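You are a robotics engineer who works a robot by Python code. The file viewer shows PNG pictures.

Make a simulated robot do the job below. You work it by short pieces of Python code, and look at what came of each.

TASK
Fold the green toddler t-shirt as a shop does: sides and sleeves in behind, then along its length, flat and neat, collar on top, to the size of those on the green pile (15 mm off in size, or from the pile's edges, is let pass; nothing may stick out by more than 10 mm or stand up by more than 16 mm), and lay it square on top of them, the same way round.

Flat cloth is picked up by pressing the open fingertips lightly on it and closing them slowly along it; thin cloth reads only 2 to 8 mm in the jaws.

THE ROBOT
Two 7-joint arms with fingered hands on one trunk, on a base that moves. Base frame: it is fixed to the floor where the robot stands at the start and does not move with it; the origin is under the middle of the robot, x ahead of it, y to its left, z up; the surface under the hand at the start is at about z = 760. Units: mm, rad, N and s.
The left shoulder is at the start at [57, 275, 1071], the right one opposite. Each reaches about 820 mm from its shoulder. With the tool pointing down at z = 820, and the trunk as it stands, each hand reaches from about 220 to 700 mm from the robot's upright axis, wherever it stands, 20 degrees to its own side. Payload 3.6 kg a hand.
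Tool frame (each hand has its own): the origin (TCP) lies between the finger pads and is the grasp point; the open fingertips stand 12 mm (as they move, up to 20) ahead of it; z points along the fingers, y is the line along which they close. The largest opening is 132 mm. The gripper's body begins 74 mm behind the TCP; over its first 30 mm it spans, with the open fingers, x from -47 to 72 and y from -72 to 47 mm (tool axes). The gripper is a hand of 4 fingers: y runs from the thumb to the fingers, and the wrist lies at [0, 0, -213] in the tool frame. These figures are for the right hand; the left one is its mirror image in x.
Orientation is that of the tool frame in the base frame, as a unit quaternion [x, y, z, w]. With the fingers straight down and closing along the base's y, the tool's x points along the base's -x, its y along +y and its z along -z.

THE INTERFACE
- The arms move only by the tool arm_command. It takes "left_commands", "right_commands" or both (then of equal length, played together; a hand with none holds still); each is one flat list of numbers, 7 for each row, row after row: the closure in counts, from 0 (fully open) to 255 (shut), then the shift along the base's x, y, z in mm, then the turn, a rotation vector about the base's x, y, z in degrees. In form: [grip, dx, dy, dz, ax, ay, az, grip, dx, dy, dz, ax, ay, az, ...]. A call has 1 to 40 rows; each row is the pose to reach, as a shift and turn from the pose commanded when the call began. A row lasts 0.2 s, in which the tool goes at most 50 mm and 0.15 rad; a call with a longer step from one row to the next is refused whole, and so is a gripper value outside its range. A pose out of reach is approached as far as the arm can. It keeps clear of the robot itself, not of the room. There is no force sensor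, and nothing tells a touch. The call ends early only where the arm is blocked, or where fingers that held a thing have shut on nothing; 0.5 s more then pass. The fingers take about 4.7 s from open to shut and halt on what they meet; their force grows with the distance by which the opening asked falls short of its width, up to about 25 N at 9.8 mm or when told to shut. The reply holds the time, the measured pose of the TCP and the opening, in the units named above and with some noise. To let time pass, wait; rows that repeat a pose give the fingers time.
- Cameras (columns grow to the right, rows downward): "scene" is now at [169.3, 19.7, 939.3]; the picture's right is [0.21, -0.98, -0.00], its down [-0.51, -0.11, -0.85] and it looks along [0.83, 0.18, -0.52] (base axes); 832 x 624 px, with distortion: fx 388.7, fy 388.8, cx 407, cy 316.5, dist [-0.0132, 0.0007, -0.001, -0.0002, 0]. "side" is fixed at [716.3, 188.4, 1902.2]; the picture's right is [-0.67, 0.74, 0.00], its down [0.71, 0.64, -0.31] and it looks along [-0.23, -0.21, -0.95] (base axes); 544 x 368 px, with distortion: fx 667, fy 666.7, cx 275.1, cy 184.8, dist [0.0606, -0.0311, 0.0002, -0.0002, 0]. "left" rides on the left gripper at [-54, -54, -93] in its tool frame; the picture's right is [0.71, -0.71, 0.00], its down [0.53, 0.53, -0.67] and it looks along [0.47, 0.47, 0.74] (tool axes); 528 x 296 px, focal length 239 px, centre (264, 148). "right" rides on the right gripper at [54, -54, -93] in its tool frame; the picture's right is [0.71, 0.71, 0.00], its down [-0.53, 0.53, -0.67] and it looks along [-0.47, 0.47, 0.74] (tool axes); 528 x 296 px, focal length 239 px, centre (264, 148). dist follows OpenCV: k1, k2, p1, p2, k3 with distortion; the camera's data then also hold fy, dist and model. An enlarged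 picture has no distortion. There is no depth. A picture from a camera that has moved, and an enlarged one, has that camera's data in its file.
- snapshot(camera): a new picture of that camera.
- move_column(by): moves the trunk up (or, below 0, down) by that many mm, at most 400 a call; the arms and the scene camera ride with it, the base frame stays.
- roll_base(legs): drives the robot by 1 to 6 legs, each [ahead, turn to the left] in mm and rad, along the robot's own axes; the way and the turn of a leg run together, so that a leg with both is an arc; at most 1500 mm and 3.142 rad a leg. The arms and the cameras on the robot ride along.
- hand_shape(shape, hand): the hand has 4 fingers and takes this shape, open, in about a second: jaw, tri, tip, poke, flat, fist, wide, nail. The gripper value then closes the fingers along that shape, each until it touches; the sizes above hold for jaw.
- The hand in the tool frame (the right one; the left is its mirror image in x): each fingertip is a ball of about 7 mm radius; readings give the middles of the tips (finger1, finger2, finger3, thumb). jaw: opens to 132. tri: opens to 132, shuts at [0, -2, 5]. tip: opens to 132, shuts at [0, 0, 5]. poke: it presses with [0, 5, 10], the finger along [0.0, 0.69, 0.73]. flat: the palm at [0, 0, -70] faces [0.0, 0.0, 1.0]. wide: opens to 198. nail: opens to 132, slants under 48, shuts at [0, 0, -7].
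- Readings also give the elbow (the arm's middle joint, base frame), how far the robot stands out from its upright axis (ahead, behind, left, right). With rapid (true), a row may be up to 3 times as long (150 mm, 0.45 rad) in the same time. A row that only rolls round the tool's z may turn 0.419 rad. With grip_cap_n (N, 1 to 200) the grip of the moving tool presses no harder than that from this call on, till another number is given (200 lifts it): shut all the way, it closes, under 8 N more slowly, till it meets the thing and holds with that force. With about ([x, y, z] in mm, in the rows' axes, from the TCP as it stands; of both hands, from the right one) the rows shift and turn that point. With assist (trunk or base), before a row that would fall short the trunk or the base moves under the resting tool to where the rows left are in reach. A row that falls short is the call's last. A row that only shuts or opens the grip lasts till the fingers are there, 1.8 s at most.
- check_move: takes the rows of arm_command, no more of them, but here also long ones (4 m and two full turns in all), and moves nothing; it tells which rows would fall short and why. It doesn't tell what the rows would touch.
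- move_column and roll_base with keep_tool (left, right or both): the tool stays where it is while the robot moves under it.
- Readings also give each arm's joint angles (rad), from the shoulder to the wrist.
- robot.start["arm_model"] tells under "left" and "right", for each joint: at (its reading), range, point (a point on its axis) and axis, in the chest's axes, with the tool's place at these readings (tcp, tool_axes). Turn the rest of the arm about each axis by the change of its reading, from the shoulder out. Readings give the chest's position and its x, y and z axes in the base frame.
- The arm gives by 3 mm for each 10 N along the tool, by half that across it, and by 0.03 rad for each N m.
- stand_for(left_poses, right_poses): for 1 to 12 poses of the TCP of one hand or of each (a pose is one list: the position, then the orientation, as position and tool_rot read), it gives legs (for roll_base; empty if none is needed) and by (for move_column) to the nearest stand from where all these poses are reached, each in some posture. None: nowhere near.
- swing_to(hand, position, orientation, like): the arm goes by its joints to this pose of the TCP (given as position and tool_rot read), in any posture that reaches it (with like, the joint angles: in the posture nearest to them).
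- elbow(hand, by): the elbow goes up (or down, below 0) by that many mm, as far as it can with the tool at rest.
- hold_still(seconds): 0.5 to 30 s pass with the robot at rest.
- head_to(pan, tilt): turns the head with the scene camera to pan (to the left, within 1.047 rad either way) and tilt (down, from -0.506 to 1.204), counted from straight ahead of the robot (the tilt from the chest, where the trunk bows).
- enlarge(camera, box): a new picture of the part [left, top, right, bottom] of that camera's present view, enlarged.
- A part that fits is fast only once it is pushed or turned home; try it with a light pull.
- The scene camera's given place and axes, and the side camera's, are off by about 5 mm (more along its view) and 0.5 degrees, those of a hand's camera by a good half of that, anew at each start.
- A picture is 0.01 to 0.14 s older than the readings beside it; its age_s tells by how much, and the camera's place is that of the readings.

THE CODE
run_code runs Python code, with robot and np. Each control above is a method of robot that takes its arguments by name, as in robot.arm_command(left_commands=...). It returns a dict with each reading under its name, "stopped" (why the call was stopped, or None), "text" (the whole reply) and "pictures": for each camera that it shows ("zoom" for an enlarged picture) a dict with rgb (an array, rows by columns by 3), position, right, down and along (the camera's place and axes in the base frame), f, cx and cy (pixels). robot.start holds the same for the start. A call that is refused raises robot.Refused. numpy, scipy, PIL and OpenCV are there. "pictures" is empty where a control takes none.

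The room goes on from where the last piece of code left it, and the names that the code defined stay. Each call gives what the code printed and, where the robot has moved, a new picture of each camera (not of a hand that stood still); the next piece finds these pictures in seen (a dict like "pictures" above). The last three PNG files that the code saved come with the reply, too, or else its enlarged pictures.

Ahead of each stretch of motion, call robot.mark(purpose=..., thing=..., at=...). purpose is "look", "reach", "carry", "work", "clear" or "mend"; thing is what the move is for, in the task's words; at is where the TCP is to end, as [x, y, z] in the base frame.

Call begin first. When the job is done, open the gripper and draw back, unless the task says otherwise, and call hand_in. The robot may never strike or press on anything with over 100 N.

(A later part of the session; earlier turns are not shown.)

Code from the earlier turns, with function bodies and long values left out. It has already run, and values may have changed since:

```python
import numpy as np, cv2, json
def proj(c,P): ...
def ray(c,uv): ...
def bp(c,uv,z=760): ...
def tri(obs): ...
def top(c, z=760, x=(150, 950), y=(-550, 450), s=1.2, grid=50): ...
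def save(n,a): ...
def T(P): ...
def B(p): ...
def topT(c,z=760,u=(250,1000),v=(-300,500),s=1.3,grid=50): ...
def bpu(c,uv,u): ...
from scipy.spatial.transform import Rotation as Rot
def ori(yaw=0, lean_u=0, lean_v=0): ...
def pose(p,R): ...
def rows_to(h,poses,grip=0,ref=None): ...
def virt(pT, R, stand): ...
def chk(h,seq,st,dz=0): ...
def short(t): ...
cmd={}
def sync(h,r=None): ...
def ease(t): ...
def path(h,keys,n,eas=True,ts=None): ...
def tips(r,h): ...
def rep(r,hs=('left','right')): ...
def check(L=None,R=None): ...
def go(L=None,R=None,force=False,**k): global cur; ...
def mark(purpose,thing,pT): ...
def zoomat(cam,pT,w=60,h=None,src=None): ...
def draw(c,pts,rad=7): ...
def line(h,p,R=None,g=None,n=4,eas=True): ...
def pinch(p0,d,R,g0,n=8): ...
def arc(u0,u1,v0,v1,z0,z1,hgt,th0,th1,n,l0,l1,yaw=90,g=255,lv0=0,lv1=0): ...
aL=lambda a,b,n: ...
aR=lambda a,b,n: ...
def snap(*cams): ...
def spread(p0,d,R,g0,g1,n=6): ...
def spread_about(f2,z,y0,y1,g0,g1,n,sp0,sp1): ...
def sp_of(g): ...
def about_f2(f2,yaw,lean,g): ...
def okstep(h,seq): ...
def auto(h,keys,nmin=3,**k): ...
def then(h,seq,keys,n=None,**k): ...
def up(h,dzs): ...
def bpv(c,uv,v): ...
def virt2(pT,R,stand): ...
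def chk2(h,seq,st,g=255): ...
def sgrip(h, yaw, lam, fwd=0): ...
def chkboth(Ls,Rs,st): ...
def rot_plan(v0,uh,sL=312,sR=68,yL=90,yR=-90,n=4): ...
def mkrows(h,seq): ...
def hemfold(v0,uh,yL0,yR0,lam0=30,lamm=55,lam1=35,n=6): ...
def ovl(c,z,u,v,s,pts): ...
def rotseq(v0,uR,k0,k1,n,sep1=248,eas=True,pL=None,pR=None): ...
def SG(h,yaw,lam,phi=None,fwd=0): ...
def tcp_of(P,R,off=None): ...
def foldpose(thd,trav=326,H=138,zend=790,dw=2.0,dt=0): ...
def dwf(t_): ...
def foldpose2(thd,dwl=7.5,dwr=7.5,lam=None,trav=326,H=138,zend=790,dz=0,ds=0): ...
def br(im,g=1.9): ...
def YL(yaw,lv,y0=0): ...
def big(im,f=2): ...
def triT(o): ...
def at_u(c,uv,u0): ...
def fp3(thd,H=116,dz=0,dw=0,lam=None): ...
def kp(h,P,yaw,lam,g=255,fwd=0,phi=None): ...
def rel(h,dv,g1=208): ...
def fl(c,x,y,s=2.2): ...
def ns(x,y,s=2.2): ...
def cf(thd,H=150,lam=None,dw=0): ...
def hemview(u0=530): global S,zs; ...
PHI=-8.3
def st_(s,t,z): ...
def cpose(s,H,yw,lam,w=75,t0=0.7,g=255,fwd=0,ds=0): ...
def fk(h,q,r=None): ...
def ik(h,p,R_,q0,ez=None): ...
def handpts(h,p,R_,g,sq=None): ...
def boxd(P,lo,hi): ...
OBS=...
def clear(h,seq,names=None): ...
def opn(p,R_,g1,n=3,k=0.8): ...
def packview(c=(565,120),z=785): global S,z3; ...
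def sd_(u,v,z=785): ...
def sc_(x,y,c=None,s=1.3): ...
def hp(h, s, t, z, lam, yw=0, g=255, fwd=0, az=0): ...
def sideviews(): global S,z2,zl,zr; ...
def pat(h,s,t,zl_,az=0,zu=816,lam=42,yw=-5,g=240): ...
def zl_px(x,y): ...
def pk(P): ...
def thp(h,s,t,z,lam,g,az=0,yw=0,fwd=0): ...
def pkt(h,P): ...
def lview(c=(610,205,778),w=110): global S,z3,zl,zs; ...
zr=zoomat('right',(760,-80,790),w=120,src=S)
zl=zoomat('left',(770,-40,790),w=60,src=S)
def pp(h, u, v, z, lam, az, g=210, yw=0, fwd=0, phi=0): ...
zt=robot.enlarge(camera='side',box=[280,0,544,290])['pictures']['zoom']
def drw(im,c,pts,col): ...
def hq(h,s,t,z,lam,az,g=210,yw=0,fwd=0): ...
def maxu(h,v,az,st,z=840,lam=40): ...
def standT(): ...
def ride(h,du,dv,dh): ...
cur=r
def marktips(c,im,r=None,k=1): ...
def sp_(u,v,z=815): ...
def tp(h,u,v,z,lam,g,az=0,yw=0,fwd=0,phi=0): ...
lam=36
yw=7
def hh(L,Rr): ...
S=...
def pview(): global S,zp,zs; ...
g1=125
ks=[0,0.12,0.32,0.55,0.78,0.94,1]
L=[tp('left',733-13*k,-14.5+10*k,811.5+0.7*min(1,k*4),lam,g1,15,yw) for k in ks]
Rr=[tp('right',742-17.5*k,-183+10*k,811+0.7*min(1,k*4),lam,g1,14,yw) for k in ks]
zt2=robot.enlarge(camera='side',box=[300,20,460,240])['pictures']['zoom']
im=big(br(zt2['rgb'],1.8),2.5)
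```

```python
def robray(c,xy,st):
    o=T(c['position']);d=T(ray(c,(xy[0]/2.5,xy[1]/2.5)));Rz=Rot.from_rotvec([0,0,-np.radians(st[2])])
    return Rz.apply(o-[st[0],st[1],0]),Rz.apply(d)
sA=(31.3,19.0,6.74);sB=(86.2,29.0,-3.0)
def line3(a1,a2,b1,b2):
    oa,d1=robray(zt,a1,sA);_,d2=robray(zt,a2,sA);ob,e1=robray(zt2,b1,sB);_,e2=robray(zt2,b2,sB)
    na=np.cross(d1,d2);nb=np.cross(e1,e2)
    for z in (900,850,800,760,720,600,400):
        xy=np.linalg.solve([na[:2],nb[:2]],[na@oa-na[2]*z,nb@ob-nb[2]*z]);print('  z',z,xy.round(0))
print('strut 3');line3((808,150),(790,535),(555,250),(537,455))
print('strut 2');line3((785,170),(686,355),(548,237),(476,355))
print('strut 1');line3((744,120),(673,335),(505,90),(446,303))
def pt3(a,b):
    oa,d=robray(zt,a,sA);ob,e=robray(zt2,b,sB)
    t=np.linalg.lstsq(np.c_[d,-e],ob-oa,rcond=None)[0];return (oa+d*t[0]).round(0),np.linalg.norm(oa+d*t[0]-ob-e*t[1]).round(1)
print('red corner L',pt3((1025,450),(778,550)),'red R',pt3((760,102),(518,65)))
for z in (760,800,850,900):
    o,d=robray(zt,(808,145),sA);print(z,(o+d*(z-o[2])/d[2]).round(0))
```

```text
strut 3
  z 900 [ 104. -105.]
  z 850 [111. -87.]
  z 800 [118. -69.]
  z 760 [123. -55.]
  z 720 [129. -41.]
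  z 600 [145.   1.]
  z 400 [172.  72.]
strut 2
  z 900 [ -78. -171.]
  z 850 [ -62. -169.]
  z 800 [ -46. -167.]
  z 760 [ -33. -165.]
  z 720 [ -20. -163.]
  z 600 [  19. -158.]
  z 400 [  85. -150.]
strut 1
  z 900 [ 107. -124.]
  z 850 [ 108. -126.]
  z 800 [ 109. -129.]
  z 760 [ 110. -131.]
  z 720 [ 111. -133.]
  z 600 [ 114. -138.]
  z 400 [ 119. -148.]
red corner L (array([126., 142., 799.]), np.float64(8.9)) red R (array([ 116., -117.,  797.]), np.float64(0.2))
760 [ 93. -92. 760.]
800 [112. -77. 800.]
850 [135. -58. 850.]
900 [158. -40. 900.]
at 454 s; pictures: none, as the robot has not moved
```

```python
c0=robot.start['pictures']['scene']
save('a.png',big(br(c0['rgb'],2.2),1.4))
save('b.png',big(br(robot.start['pictures']['side']['rgb'],1.8),2.2))
import glob,os
print(os.getcwd(),len(glob.glob('*.png')),sorted(glob.glob('*.png'))[:40])
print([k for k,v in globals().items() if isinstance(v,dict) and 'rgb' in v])
```

```text
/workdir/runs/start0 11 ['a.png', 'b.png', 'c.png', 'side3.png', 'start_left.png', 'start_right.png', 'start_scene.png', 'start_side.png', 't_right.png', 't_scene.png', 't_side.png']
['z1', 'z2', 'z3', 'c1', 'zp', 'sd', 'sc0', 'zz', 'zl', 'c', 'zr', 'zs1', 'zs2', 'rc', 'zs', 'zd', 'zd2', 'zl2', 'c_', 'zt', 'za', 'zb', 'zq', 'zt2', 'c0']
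at 454 s; pictures: a.png, b.png
```

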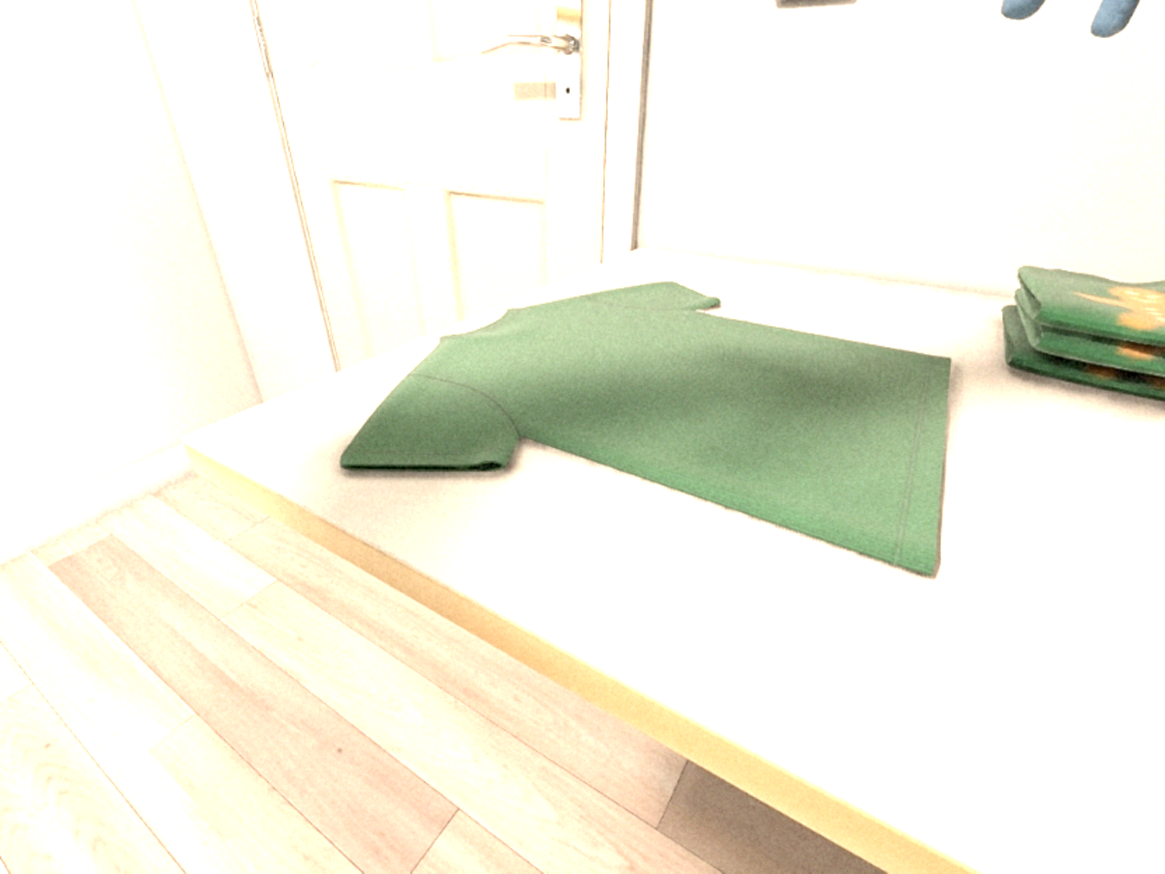

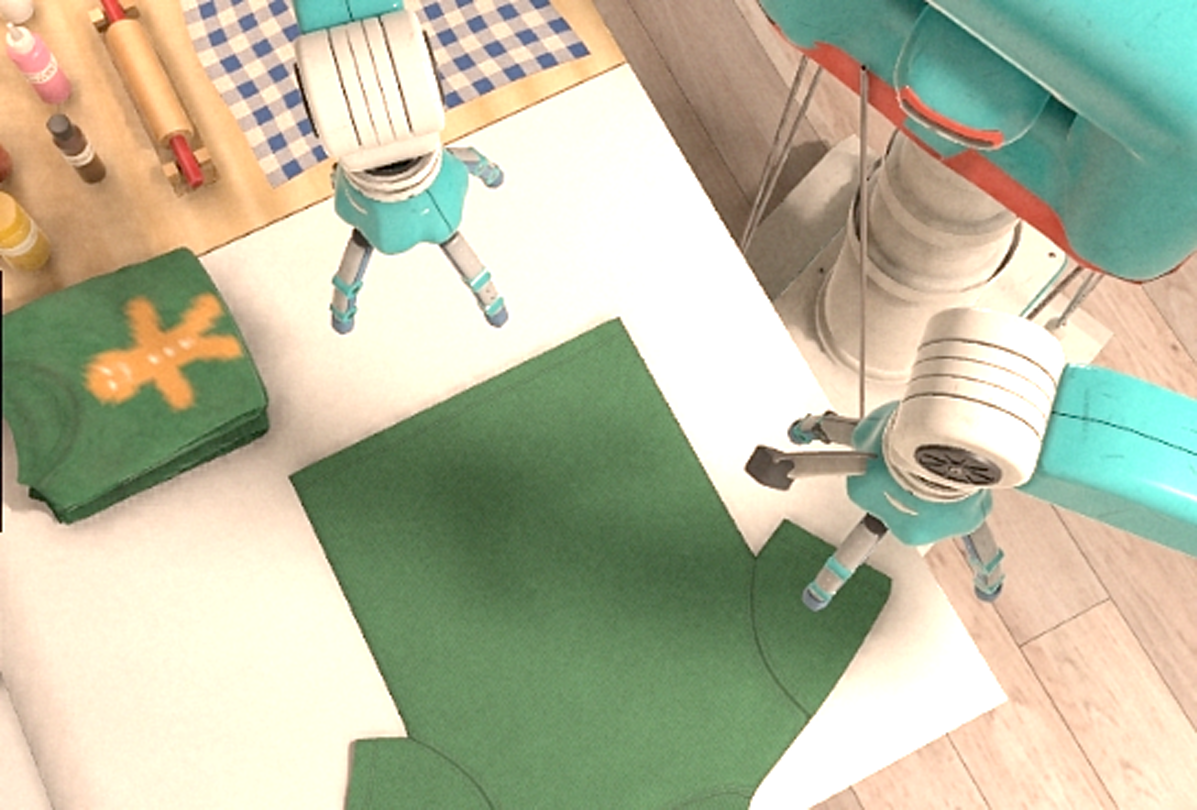

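```python
chS=(np.array([17.6,0.1,1046.9]),np.array([[0.9968,0.0,-0.0794],[0.0,1.0,0.0],[0.0794,0.0,0.9968]]))
chA=(np.array([62.0,3.9,999.0]),np.array([[0.965,-0.2355,-0.1154],[0.2371,0.9715,0.0],[0.1121,-0.0273,0.9933]]))
chB=(np.array(cur['chest position']),np.array(cur['chest axes']))
s0=robot.start['pictures']['side']
def cr(c,xy,ch): return ch[1]@(np.array(c['position'])-ch[0]),ch[1]@ray(c,xy)
def tric(rs):
    A=np.zeros((3,3));b=np.zeros(3)
    for o,d in rs: M=np.eye(3)-np.outer(d,d);A+=M;b+=M@o
    P=np.linalg.solve(A,b);return P,[round(float(np.linalg.norm(np.cross(d,P-o))),1) for o,d in rs]
P,e=tric([cr(s0,(864/2.2,67/2.2),chS),cr(zt,(808/2.5,145/2.5),chA)])
W=chB[0]+chB[1].T@P;print(P,e,T(W),proj(zt2,W)*2.5)
# strut 3 from its planes (stands A and B have the same trunk height)
def pl(c,a,b,ch):
    o,d1=cr(c,a,ch);_,d2=cr(c,b,ch);n=np.cross(d1,d2);return n,n@o
for nm,A_,B_ in [('3',((808,150),(790,535)),((555,250),(537,455))),('1',((744,120),(673,335)),((505,90),(446,303)))]:
    na,ca=pl(zt,np.array(A_[0])/2.5,np.array(A_[1])/2.5,chA);nb,cb=pl(zt2,np.array(B_[0])/2.5,np.array(B_[1])/2.5,chB)
    for z in (-100,-200,-240,-300,-500):
        xy=np.linalg.solve([na[:2],nb[:2]],[ca-na[2]*z,cb-nb[2]*z]);print(nm,T(chB[0]+chB[1].T@np.r_[xy,z]).round(0))
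zt3=robot.enlarge(camera='side',box=[335,35,415,115])['pictures']['zoom'];save('a.png',big(br(zt3['rgb'],1.8),2))
```

```text
[ 113.36  -74.92 -175.21] [0.9, 0.9] [200.79 -49.9  811.56] [561.38 130.84]
3 [183. -82. 889.]
3 [199. -46. 787.]
3 [206. -32. 746.]
3 [215. -10. 684.]
3 [248.  62. 480.]
1 [ 184. -104.  889.]
1 [ 187. -108.  788.]
1 [ 188. -110.  747.]
1 [ 189. -113.  687.]
1 [ 194. -123.  485.]
at 454 s; pictures: a.png
```

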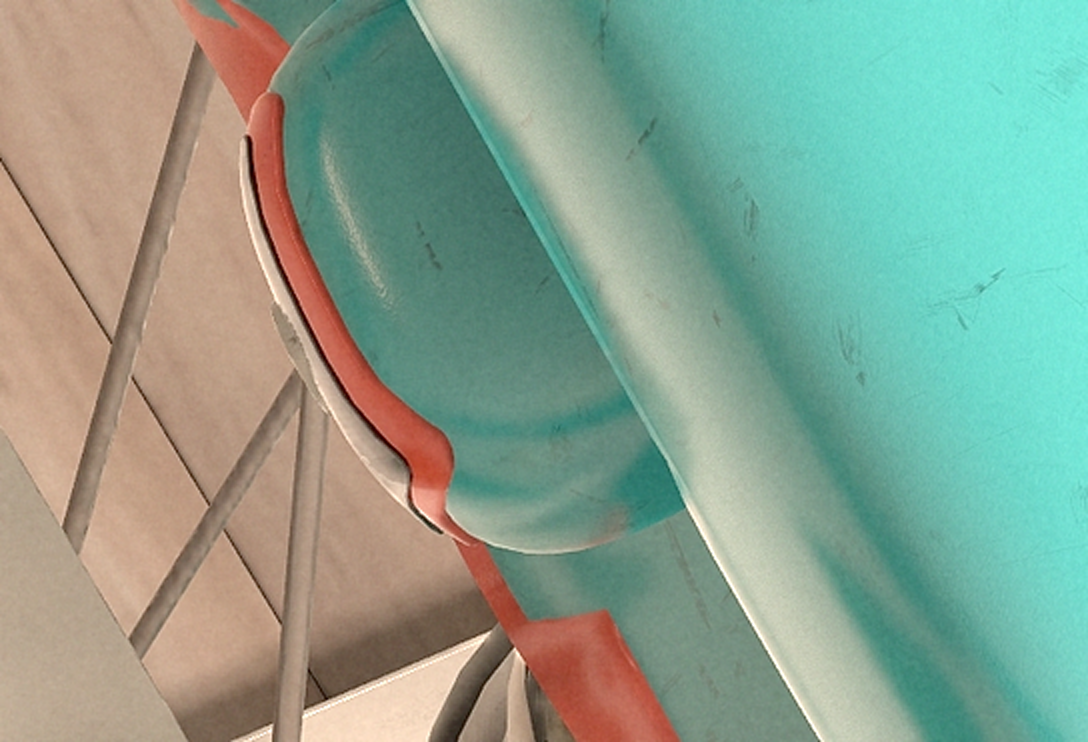

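```python
OBS.update({'pile0':((682,-176,760),(878,-2,780)),'pile1':((674,-179,780),(872,-6,800)),'pile2':((672,-175,800),(870,-5,823))})
def tq(h,s,t,z,lam,g,az=0,yw=0,fwd=0):
    P=st_(s,t,z);return tp(h,P[0],P[1],z,lam,g,az,yw,fwd,PHI)
LAM={'left':44,'right':42};AZ={'left':27,'right':6};YW={'left':-7,'right':-7}
def tk(h,s,t,z,g): return tq(h,s,t,z,LAM[h],g,AZ[h],YW[h])
gp=165
L=[tp('left',720,v,812.5,lam,g1,15,yw) for v in (0,8)]
Rr=[tp('right',724,v,812,lam,g1,14,yw) for v in (-178,-186)]
n=16
L=then('left',L,[tp('left',712,30,835,lam,g1,16,5),tp('left',640,150,850,42,150,18,-3),tk('left',268,122,805,gp)],n=n)
Rr=then('right',Rr,[tp('right',715,-192,838,lam,g1,13,6),tp('right',640,-120,850,39,145,12,0),tp('right',600,-20,832,41,160,12,-5),tk('right',289,-97,800,gp)],n=n)
OBS['packet']=((470,30,760),(668,212,797))
print(okstep('left',L),okstep('right',Rr),hh(L,Rr));print(clear('left',L[2:]),clear('right',Rr[2:]));print(check(L,Rr))
st=(124,29,-1.5)
print(chkboth([tk('left',268,122,805,gp),tk('left',288,62,770,220),tk('left',288,62,905,220)],[tk('right',289,-97,800,gp),tk('right',292,-50,770,220),tk('right',292,-50,905,220)],st))
print([maxu('left',-28,a,st,lam=44) for a in (27,33)],[maxu('right',-140,a,st,lam=42) for a in (6,12,18)])
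```

```text
True True 20.2353108097741
{'pile0': (32.3, 0), 'pile1': (14.3, 0), 'pile2': (1.9, 0), 'table': (37.5, 15), 'packet': (8.4, 14)} {'pile0': (34.1, 15), 'pile1': (14.1, 15), 'pile2': (-8.0, 15), 'table': (32.5, 15), 'shelf': (33.2, 2), 'vanilla': (33.1, 1), 'packet': (8.6, 15)}
every row is in reach
ok
[837.5, 845.0] [803.75, 818.75, 830.0]
at 454 s; pictures: scene, side
```

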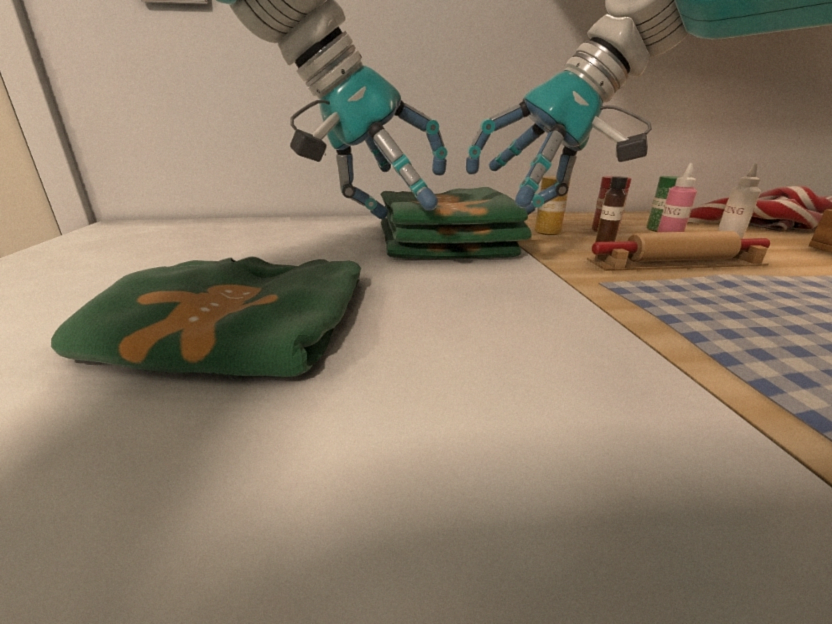

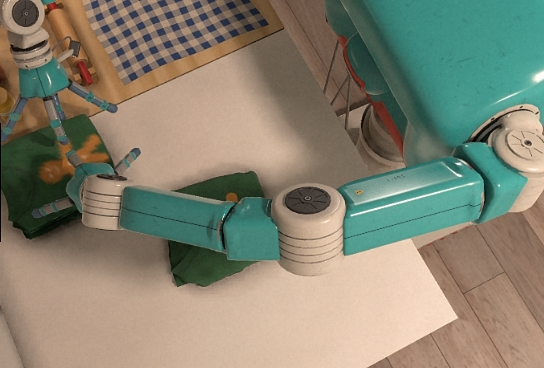

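```python
AZ={'left':28,'right':-3};YW={'left':-7,'right':-5}
L=[tp('left',720,v,812.5,lam,g1,15,yw) for v in (0,9)]
Rr=[tp('right',724,v,812,lam,g1,14,yw) for v in (-178,-187)]
n=16
L=then('left',L,[tp('left',712,30,835,lam,g1,16,5),tp('left',640,150,850,42,150,18,-3),tk('left',268,118,805,gp)],n=n)
Rr=then('right',Rr,[tp('right',716,-194,838,lam,g1,13,6),tp('right',640,-120,852,39,145,10,0),tp('right',596,-10,836,41,160,6,-4),tk('right',291,-91,805,gp)],n=n)
print(okstep('left',L),okstep('right',Rr),hh(L,Rr));cL=clear('left',L[3:]);cR=clear('right',Rr[3:]);print(cL,cR);print(check(L,Rr))
print(clear('right',[tk('right',291,-90,z,gp) for z in (805,790,768)],['pile0','pile1','pile2','table']))
st=(124,29,1.0)
print(chkboth([tk('left',268,122,805,gp),tk('left',288,62,770,220),tk('left',288,62,905,220)],[tk('right',289,-97,800,gp),tk('right',292,-50,770,220),tk('right',292,-50,905,220)],st))
print([maxu('left',-28,a,st,lam=44) for a in (28,33)],[maxu('right',-140,a,st,lam=42) for a in (0,6,12)])
```

```text
True True 20.2353108097741
{'pile1': (27.0, 0), 'pile2': (11.1, 0), 'table': (37.5, 14), 'packet': (6.5, 14)} {'pile1': (30.2, 14), 'pile2': (14.7, 14), 'table': (37.5, 14), 'shelf': (32.3, 1), 'vanilla': (31.2, 0), 'packet': (5.3, 14)}
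every row is in reach
{'pile0': (16.9, 2), 'pile1': (8.1, 2), 'pile2': (2.3, 2), 'table': (0.5, 2)}
ok
[822.5, 833.75] [800.0, 815.0, 830.0]
at 454 s; pictures: scene, side
```

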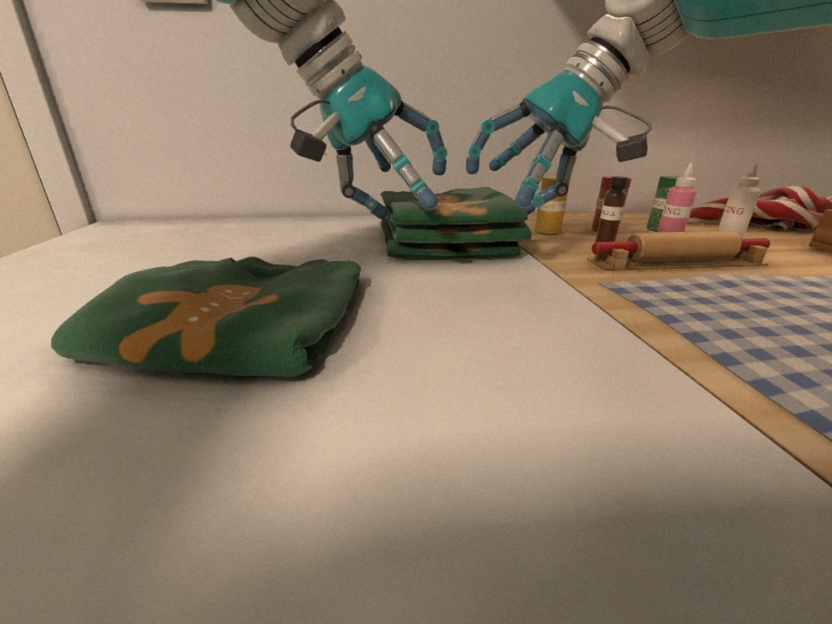

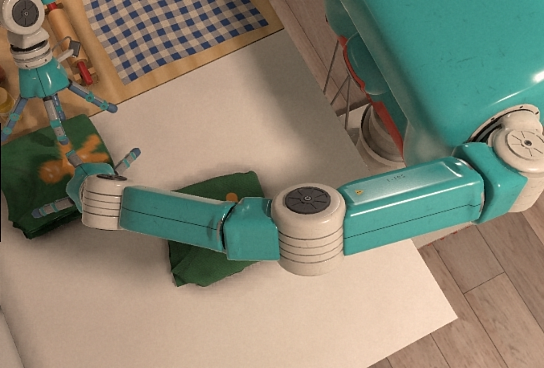

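```python
AZ['right']=-8
Rr=[tp('right',724,v,812,lam,g1,14,yw) for v in (-178,-187)]
Rr=then('right',Rr,[tp('right',716,-194,838,lam,g1,13,6),tp('right',640,-120,852,39,145,10,0),tp('right',596,-10,836,41,160,4,-4),tk('right',291,-91,808,gp)],n=n)
cR=clear('right',Rr[3:],['pile0','pile1','pile2','jar','vanilla','pin','shelf']);print(cR)
assert min(v[0] for v in cR.values())>10 and hh(L,Rr)>10
mark('reach','green t-shirt',Rr[-1][0])
r=go(L,Rr)
if r and not r['stopped']:
    r=robot.roll_base(legs=[[37,float(np.radians(4.0))]],keep_tool='both')
    cur=r;bx,by,bh=r['robot x, y, heading']
    print(r['stopped'],standT(),T(r['left_position'])-cmd['left'][0],T(r['right_position'])-cmd['right'][0]);print(r['text'])
    sync('left');sync('right')
```

```text
{'pile1': (31.5, 0), 'pile2': (16.9, 2), 'shelf': (32.3, 1), 'vanilla': (31.1, 0)}
stopped: None t 457.6
left tcp [608.57 207.82 829.1 ] err [-0.45  0.06  0.2 ] rot err 0.007 gap 46.8 
   f2 [619.99 185.55 846.  ] th [598.65 223.96 805.88] tool [-0.4, 29.8, 4.9] [-0.3, -29.7, 4.0] 
   q [1.955, 1.309, -2.108, 1.911, -0.567, 0.382, 2.276] elbow [ 372.35  514.2  1131.  ]
right tcp [594.67  39.68 831.2 ] err [-0.3   0.8  -0.14] rot err 0.008 gap 46.0 
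   f2 [598.06  67.38 846.67] th [592.28  20.75 806.95] tool [-0.5, 31.1, 7.1] [-0.3, -30.4, 5.3] 
   q [1.552, 0.667, -1.302, 1.511, 1.95, -0.867, -0.531] elbow [ 435.11 -345.93 1009.  ]
None (np.float64(120.35029011675378), np.float64(23.60884725718716), np.float64(1.0059138631174205)) [-2.16 -0.79  0.2 ] [-2.24 -1.19  0.06]
time: 459.4
left_position: [641.0, -15.3, 829.1]
left_tool_rot: [0.926, 0.052, -0.026, 0.373]
left_finger_gap: 46.8
left_shape: tip
left_fingertips: [[-95.9, -0.4, -9.8], [-0.4, 29.8, 4.9], [91.8, -0.4, -6.3], [-0.3, -29.7, 4.0]]
left_joint angles: [1.984, 1.274, -2.115, 1.981, -0.579, 0.349, 2.292]
left_elbow: [536.2, 355.8, 1135.1]
right_position: [569.3, -169.3, 831.4]
right_tool_rot: [0.206, 0.91, 0.356, 0.048]
right_finger_gap: 46.0
right_shape: tip
right_fingertips: [[93.2, -0.2, -6.3], [-0.5, 30.1, 5.7], [-95.2, -1.2, -8.3], [-0.3, -30.4, 5.3]]
right_joint angles: [1.56, 0.827, -1.361, 1.772, 1.871, -0.757, -0.337]
right_elbow: [323.1, -514.0, 1024.0]
trunk travel left (down, up): [-276.0, 399.0]
robot x, y, heading: [121.1, -19.4, -0.335]
stands out: [580.0, 260.0, 570.0, 470.0]
chest position: [147.0, -25.2, 999.3]
chest axes: [[0.937, -0.33, -0.1148], [0.3322, 0.9432, -0.0001], [0.1083, -0.0381, 0.9934]]
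head pan, tilt: [-0.049, 0.45]
at 459 s; pictures: scene, right, left, side
```

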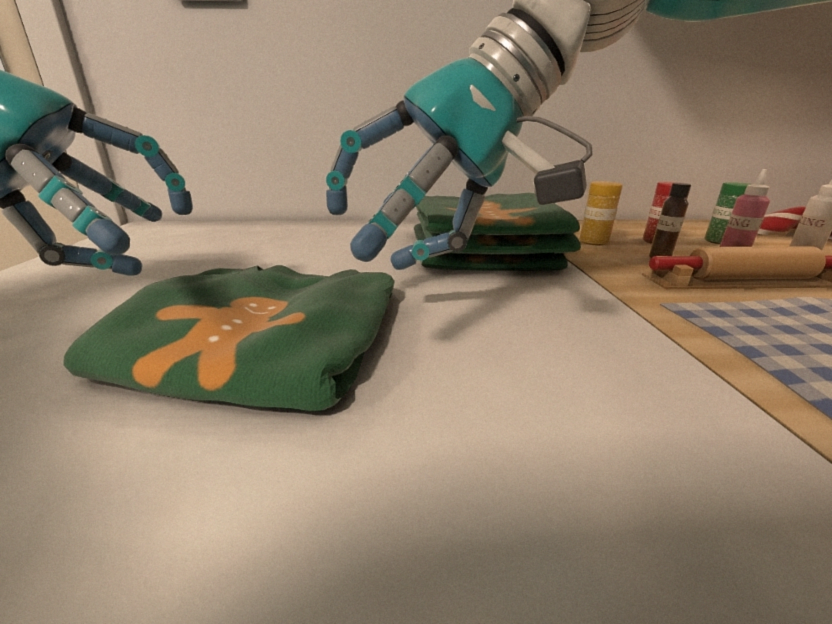

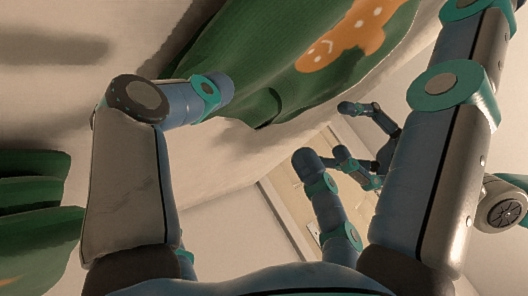

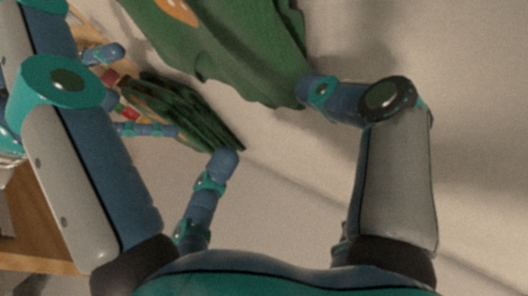

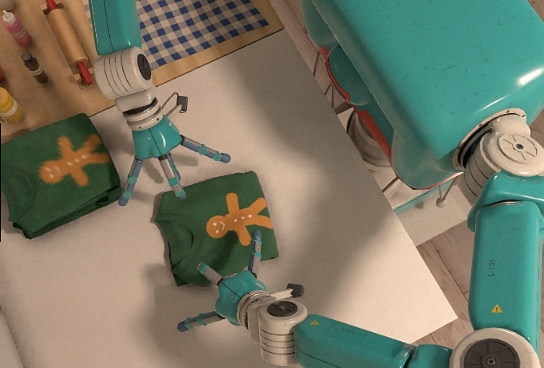

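```python
S=snap('scene','side','left','right')
z3=zoomat('side',(590,120,785),w=125,src=S)
save('a.png',marktips(z3,big(br(z3['rgb'],1.7),2.4),k=2.4))
zs=zoomat('scene',(560,115,785),w=225,src=S)
save('c.png',marktips(zs,big(br(zs['rgb'],1.7),1.5),k=1.5))
zp=robot.enlarge(camera='side',box=[0,90,170,260])['pictures']['zoom']
save('b.png',br(topT(zp,810,u=(650,900),v=(-220,30),s=4,grid=20),1.9))
print(tips(cur,'left'),tips(cur,'right'))
print([maxu('left',-28,a,standT(),lam=44) for a in (28,33)],[maxu('right',-140,a,standT(),lam=42) for a in (6,12)])
```

```text
[[517.61 173.83 844.22]
 [618.23 184.76 846.11]
 [688.39 249.46 825.38]
 [596.94 223.02 805.81]] [[499.9   39.82 841.47]
 [596.01  63.71 847.25]
 [687.41  24.6  831.11]
 [590.27  18.77 807.14]]
[818.75, 830.0] [811.25, 826.25]
at 459 s; pictures: scene, side, a.png, c.png, b.png
```

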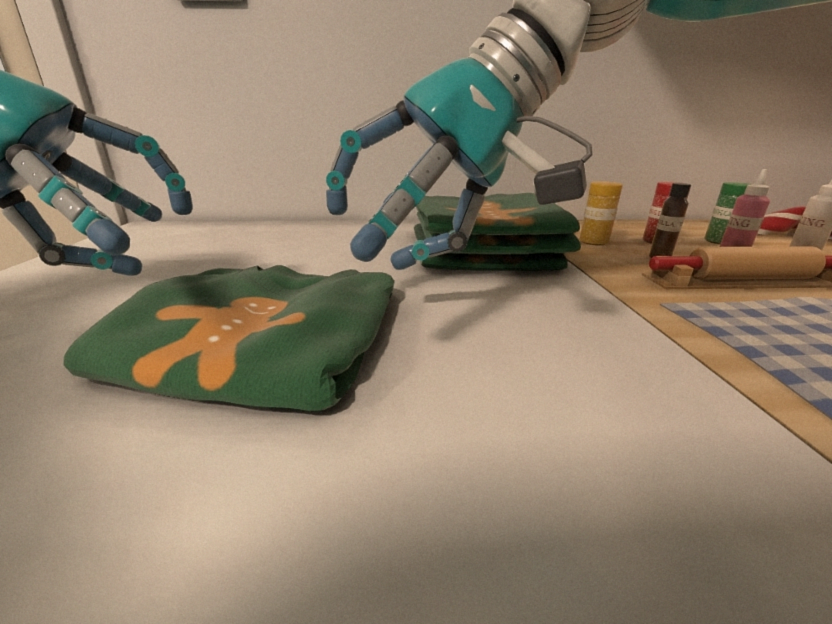

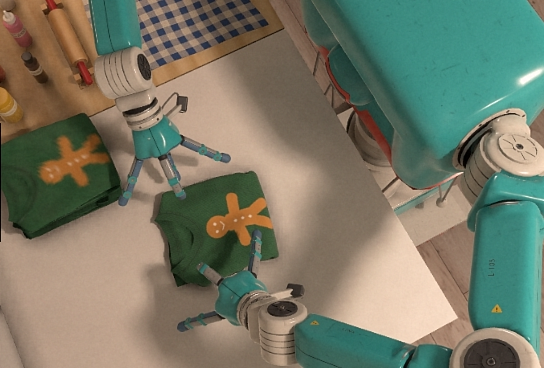

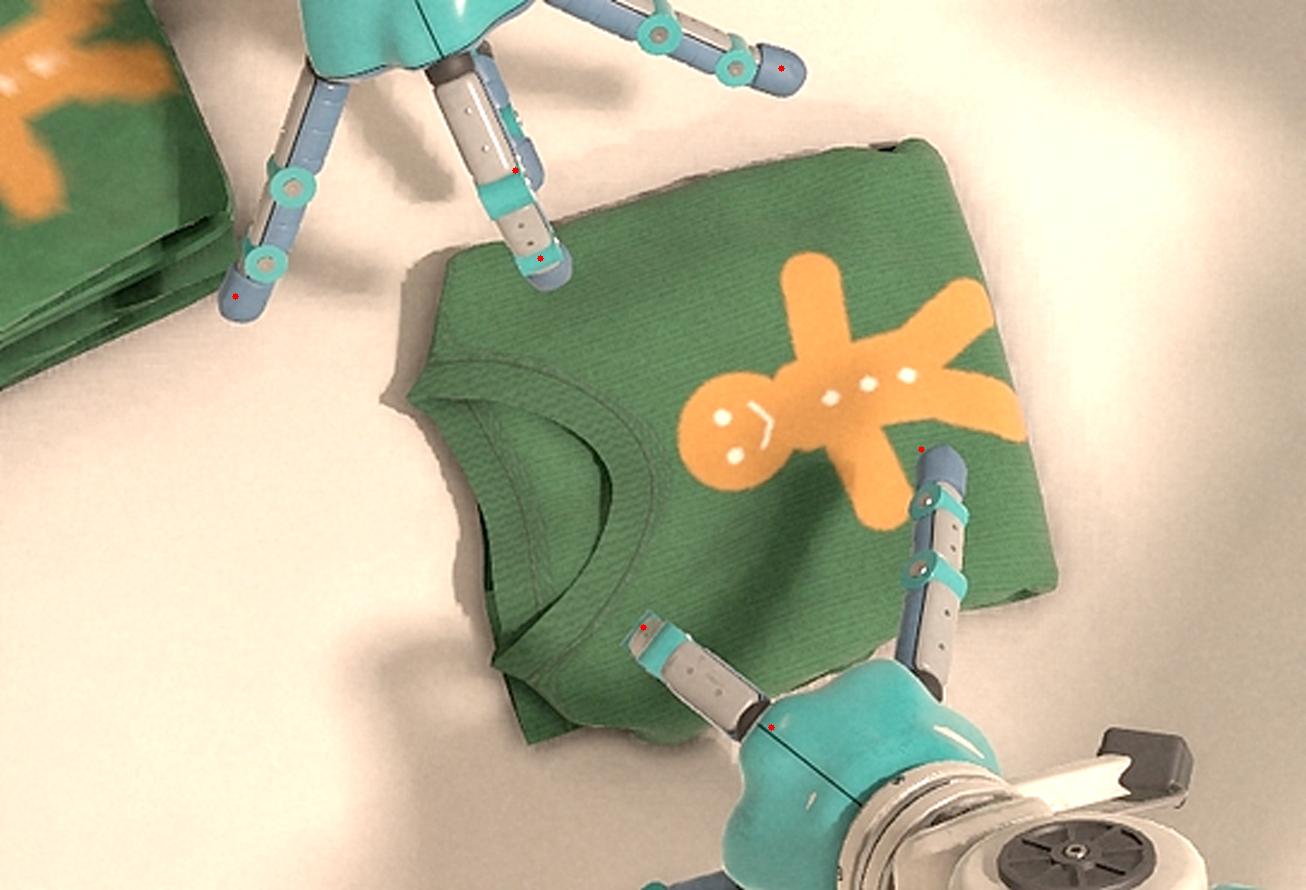

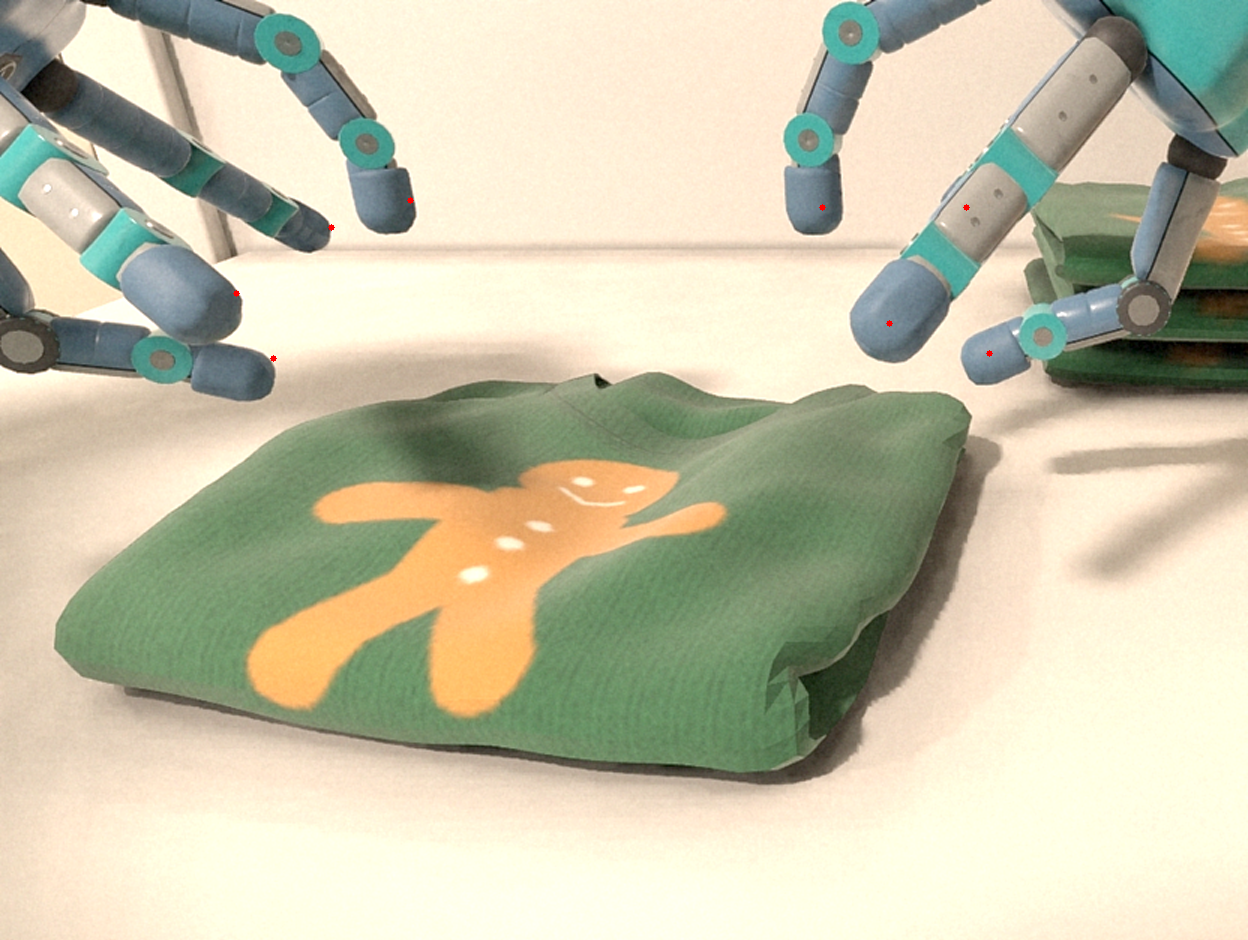

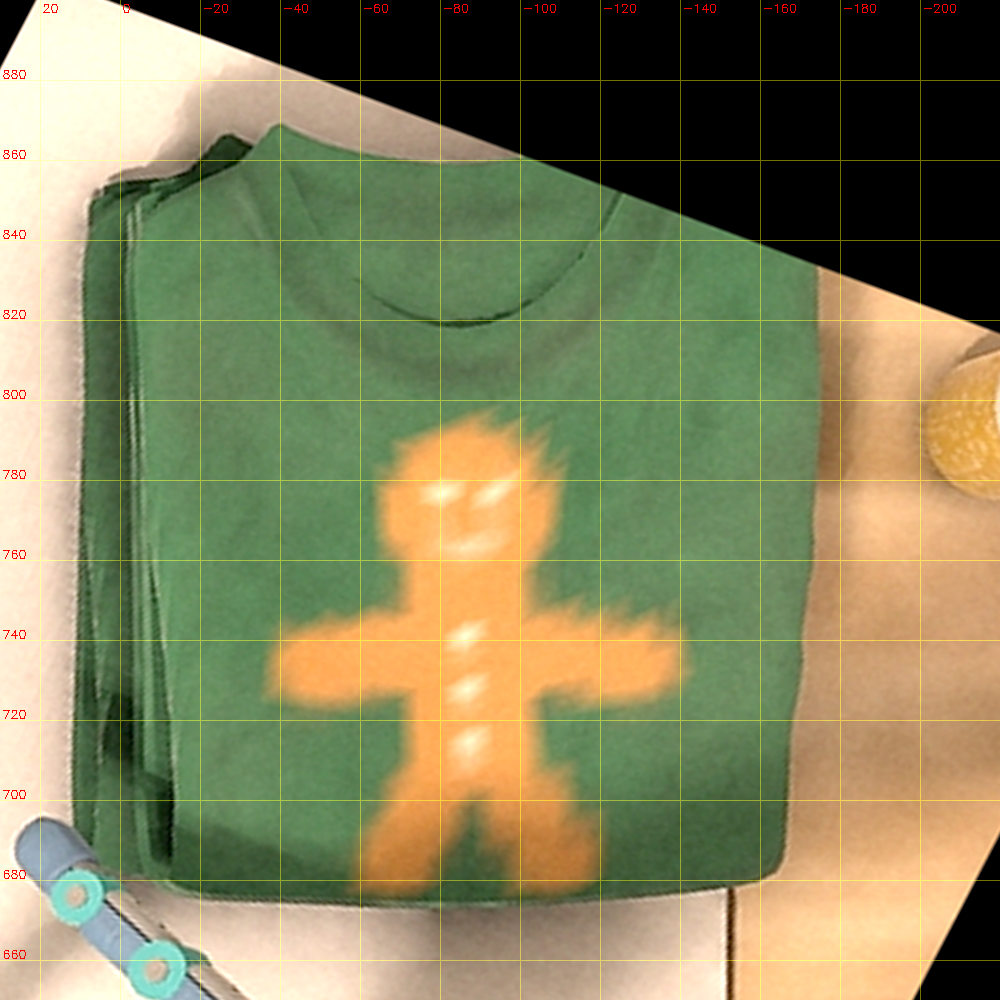

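```python
DV={'left':8.3,'right':2.3}
LAM={'left':41.5,'right':41.5}
L=path('left',[tk('left',272,110,785,gp),tk('left',273,107,769,gp)],5)
Rr=path('right',[tk('right',291,-90,785,gp),tk('right',291,-88,768.5,gp)],5)
cR=clear('right',Rr,['pile0','pile1','pile2','table']);print(cR,clear('left',L,['table']),hh(L,Rr))
assert cR['pile2'][0]>7
mark('reach','green t-shirt',Rr[-1][0])
r=go(L,Rr)
def hviews():
    global S,zl,zr,zs,z3
    S=snap('scene','side','left','right')
    zl=robot.enlarge(camera='left',box=[170,10,410,145])['pictures']['zoom']
    zr=robot.enlarge(camera='right',box=[130,10,370,145])['pictures']['zoom']
    save('b.png',np.vstack([big(br(np.ascontiguousarray(zl['rgb'][::-1,::-1]),2.6),2),big(br(np.ascontiguousarray(zr['rgb'][::-1,::-1]),2.8),2)]))
    zs=zoomat('scene',(560,115,785),w=235,src=S)
    save('c.png',big(br(zs['rgb'],1.7),1.5))
    z3=zoomat('side',(565,120,785),w=112,src=S)
    save('a.png',br(topT(z3,785,u=(440,690),v=(-5,245),s=4,grid=20),1.7))
hviews()
```

```text
{'pile0': (24.9, 4), 'pile1': (15.7, 4), 'pile2': (7.7, 3), 'table': (1.0, 4)} {'table': (1.5, 4)} 91.82541316751131
stopped: None t 460.8
left tcp [613.05 195.94 792.5 ] err [ 0.32 -0.46  0.39] rot err 0.004 gap 46.4 
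   f2 [624.6  173.1  808.55] th [603.6  211.59 770.12] tool [-0.4, 29.8, 4.9] [-0.2, -28.5, 4.8] 
   q [1.939, 1.171, -2.145, 1.939, -0.595, 0.279, 2.3] elbow [ 404.41  499.46 1125.  ]
right tcp [595.66  41.64 791.7 ] err [ 0.25 -0.11  0.02] rot err 0.003 gap 46.0 
   f2 [598.91  67.8  807.31] th [593.2   22.5  767.62] tool [-0.5, 30.1, 5.7] [-0.3, -30.4, 5.3] 
   q [1.503, 0.778, -1.391, 1.73, 1.813, -0.723, -0.356] elbow [ 483.92 -362.18 1001.9 ]
at 461 s; pictures: scene, right, left, side, b.png, c.png, a.png
```

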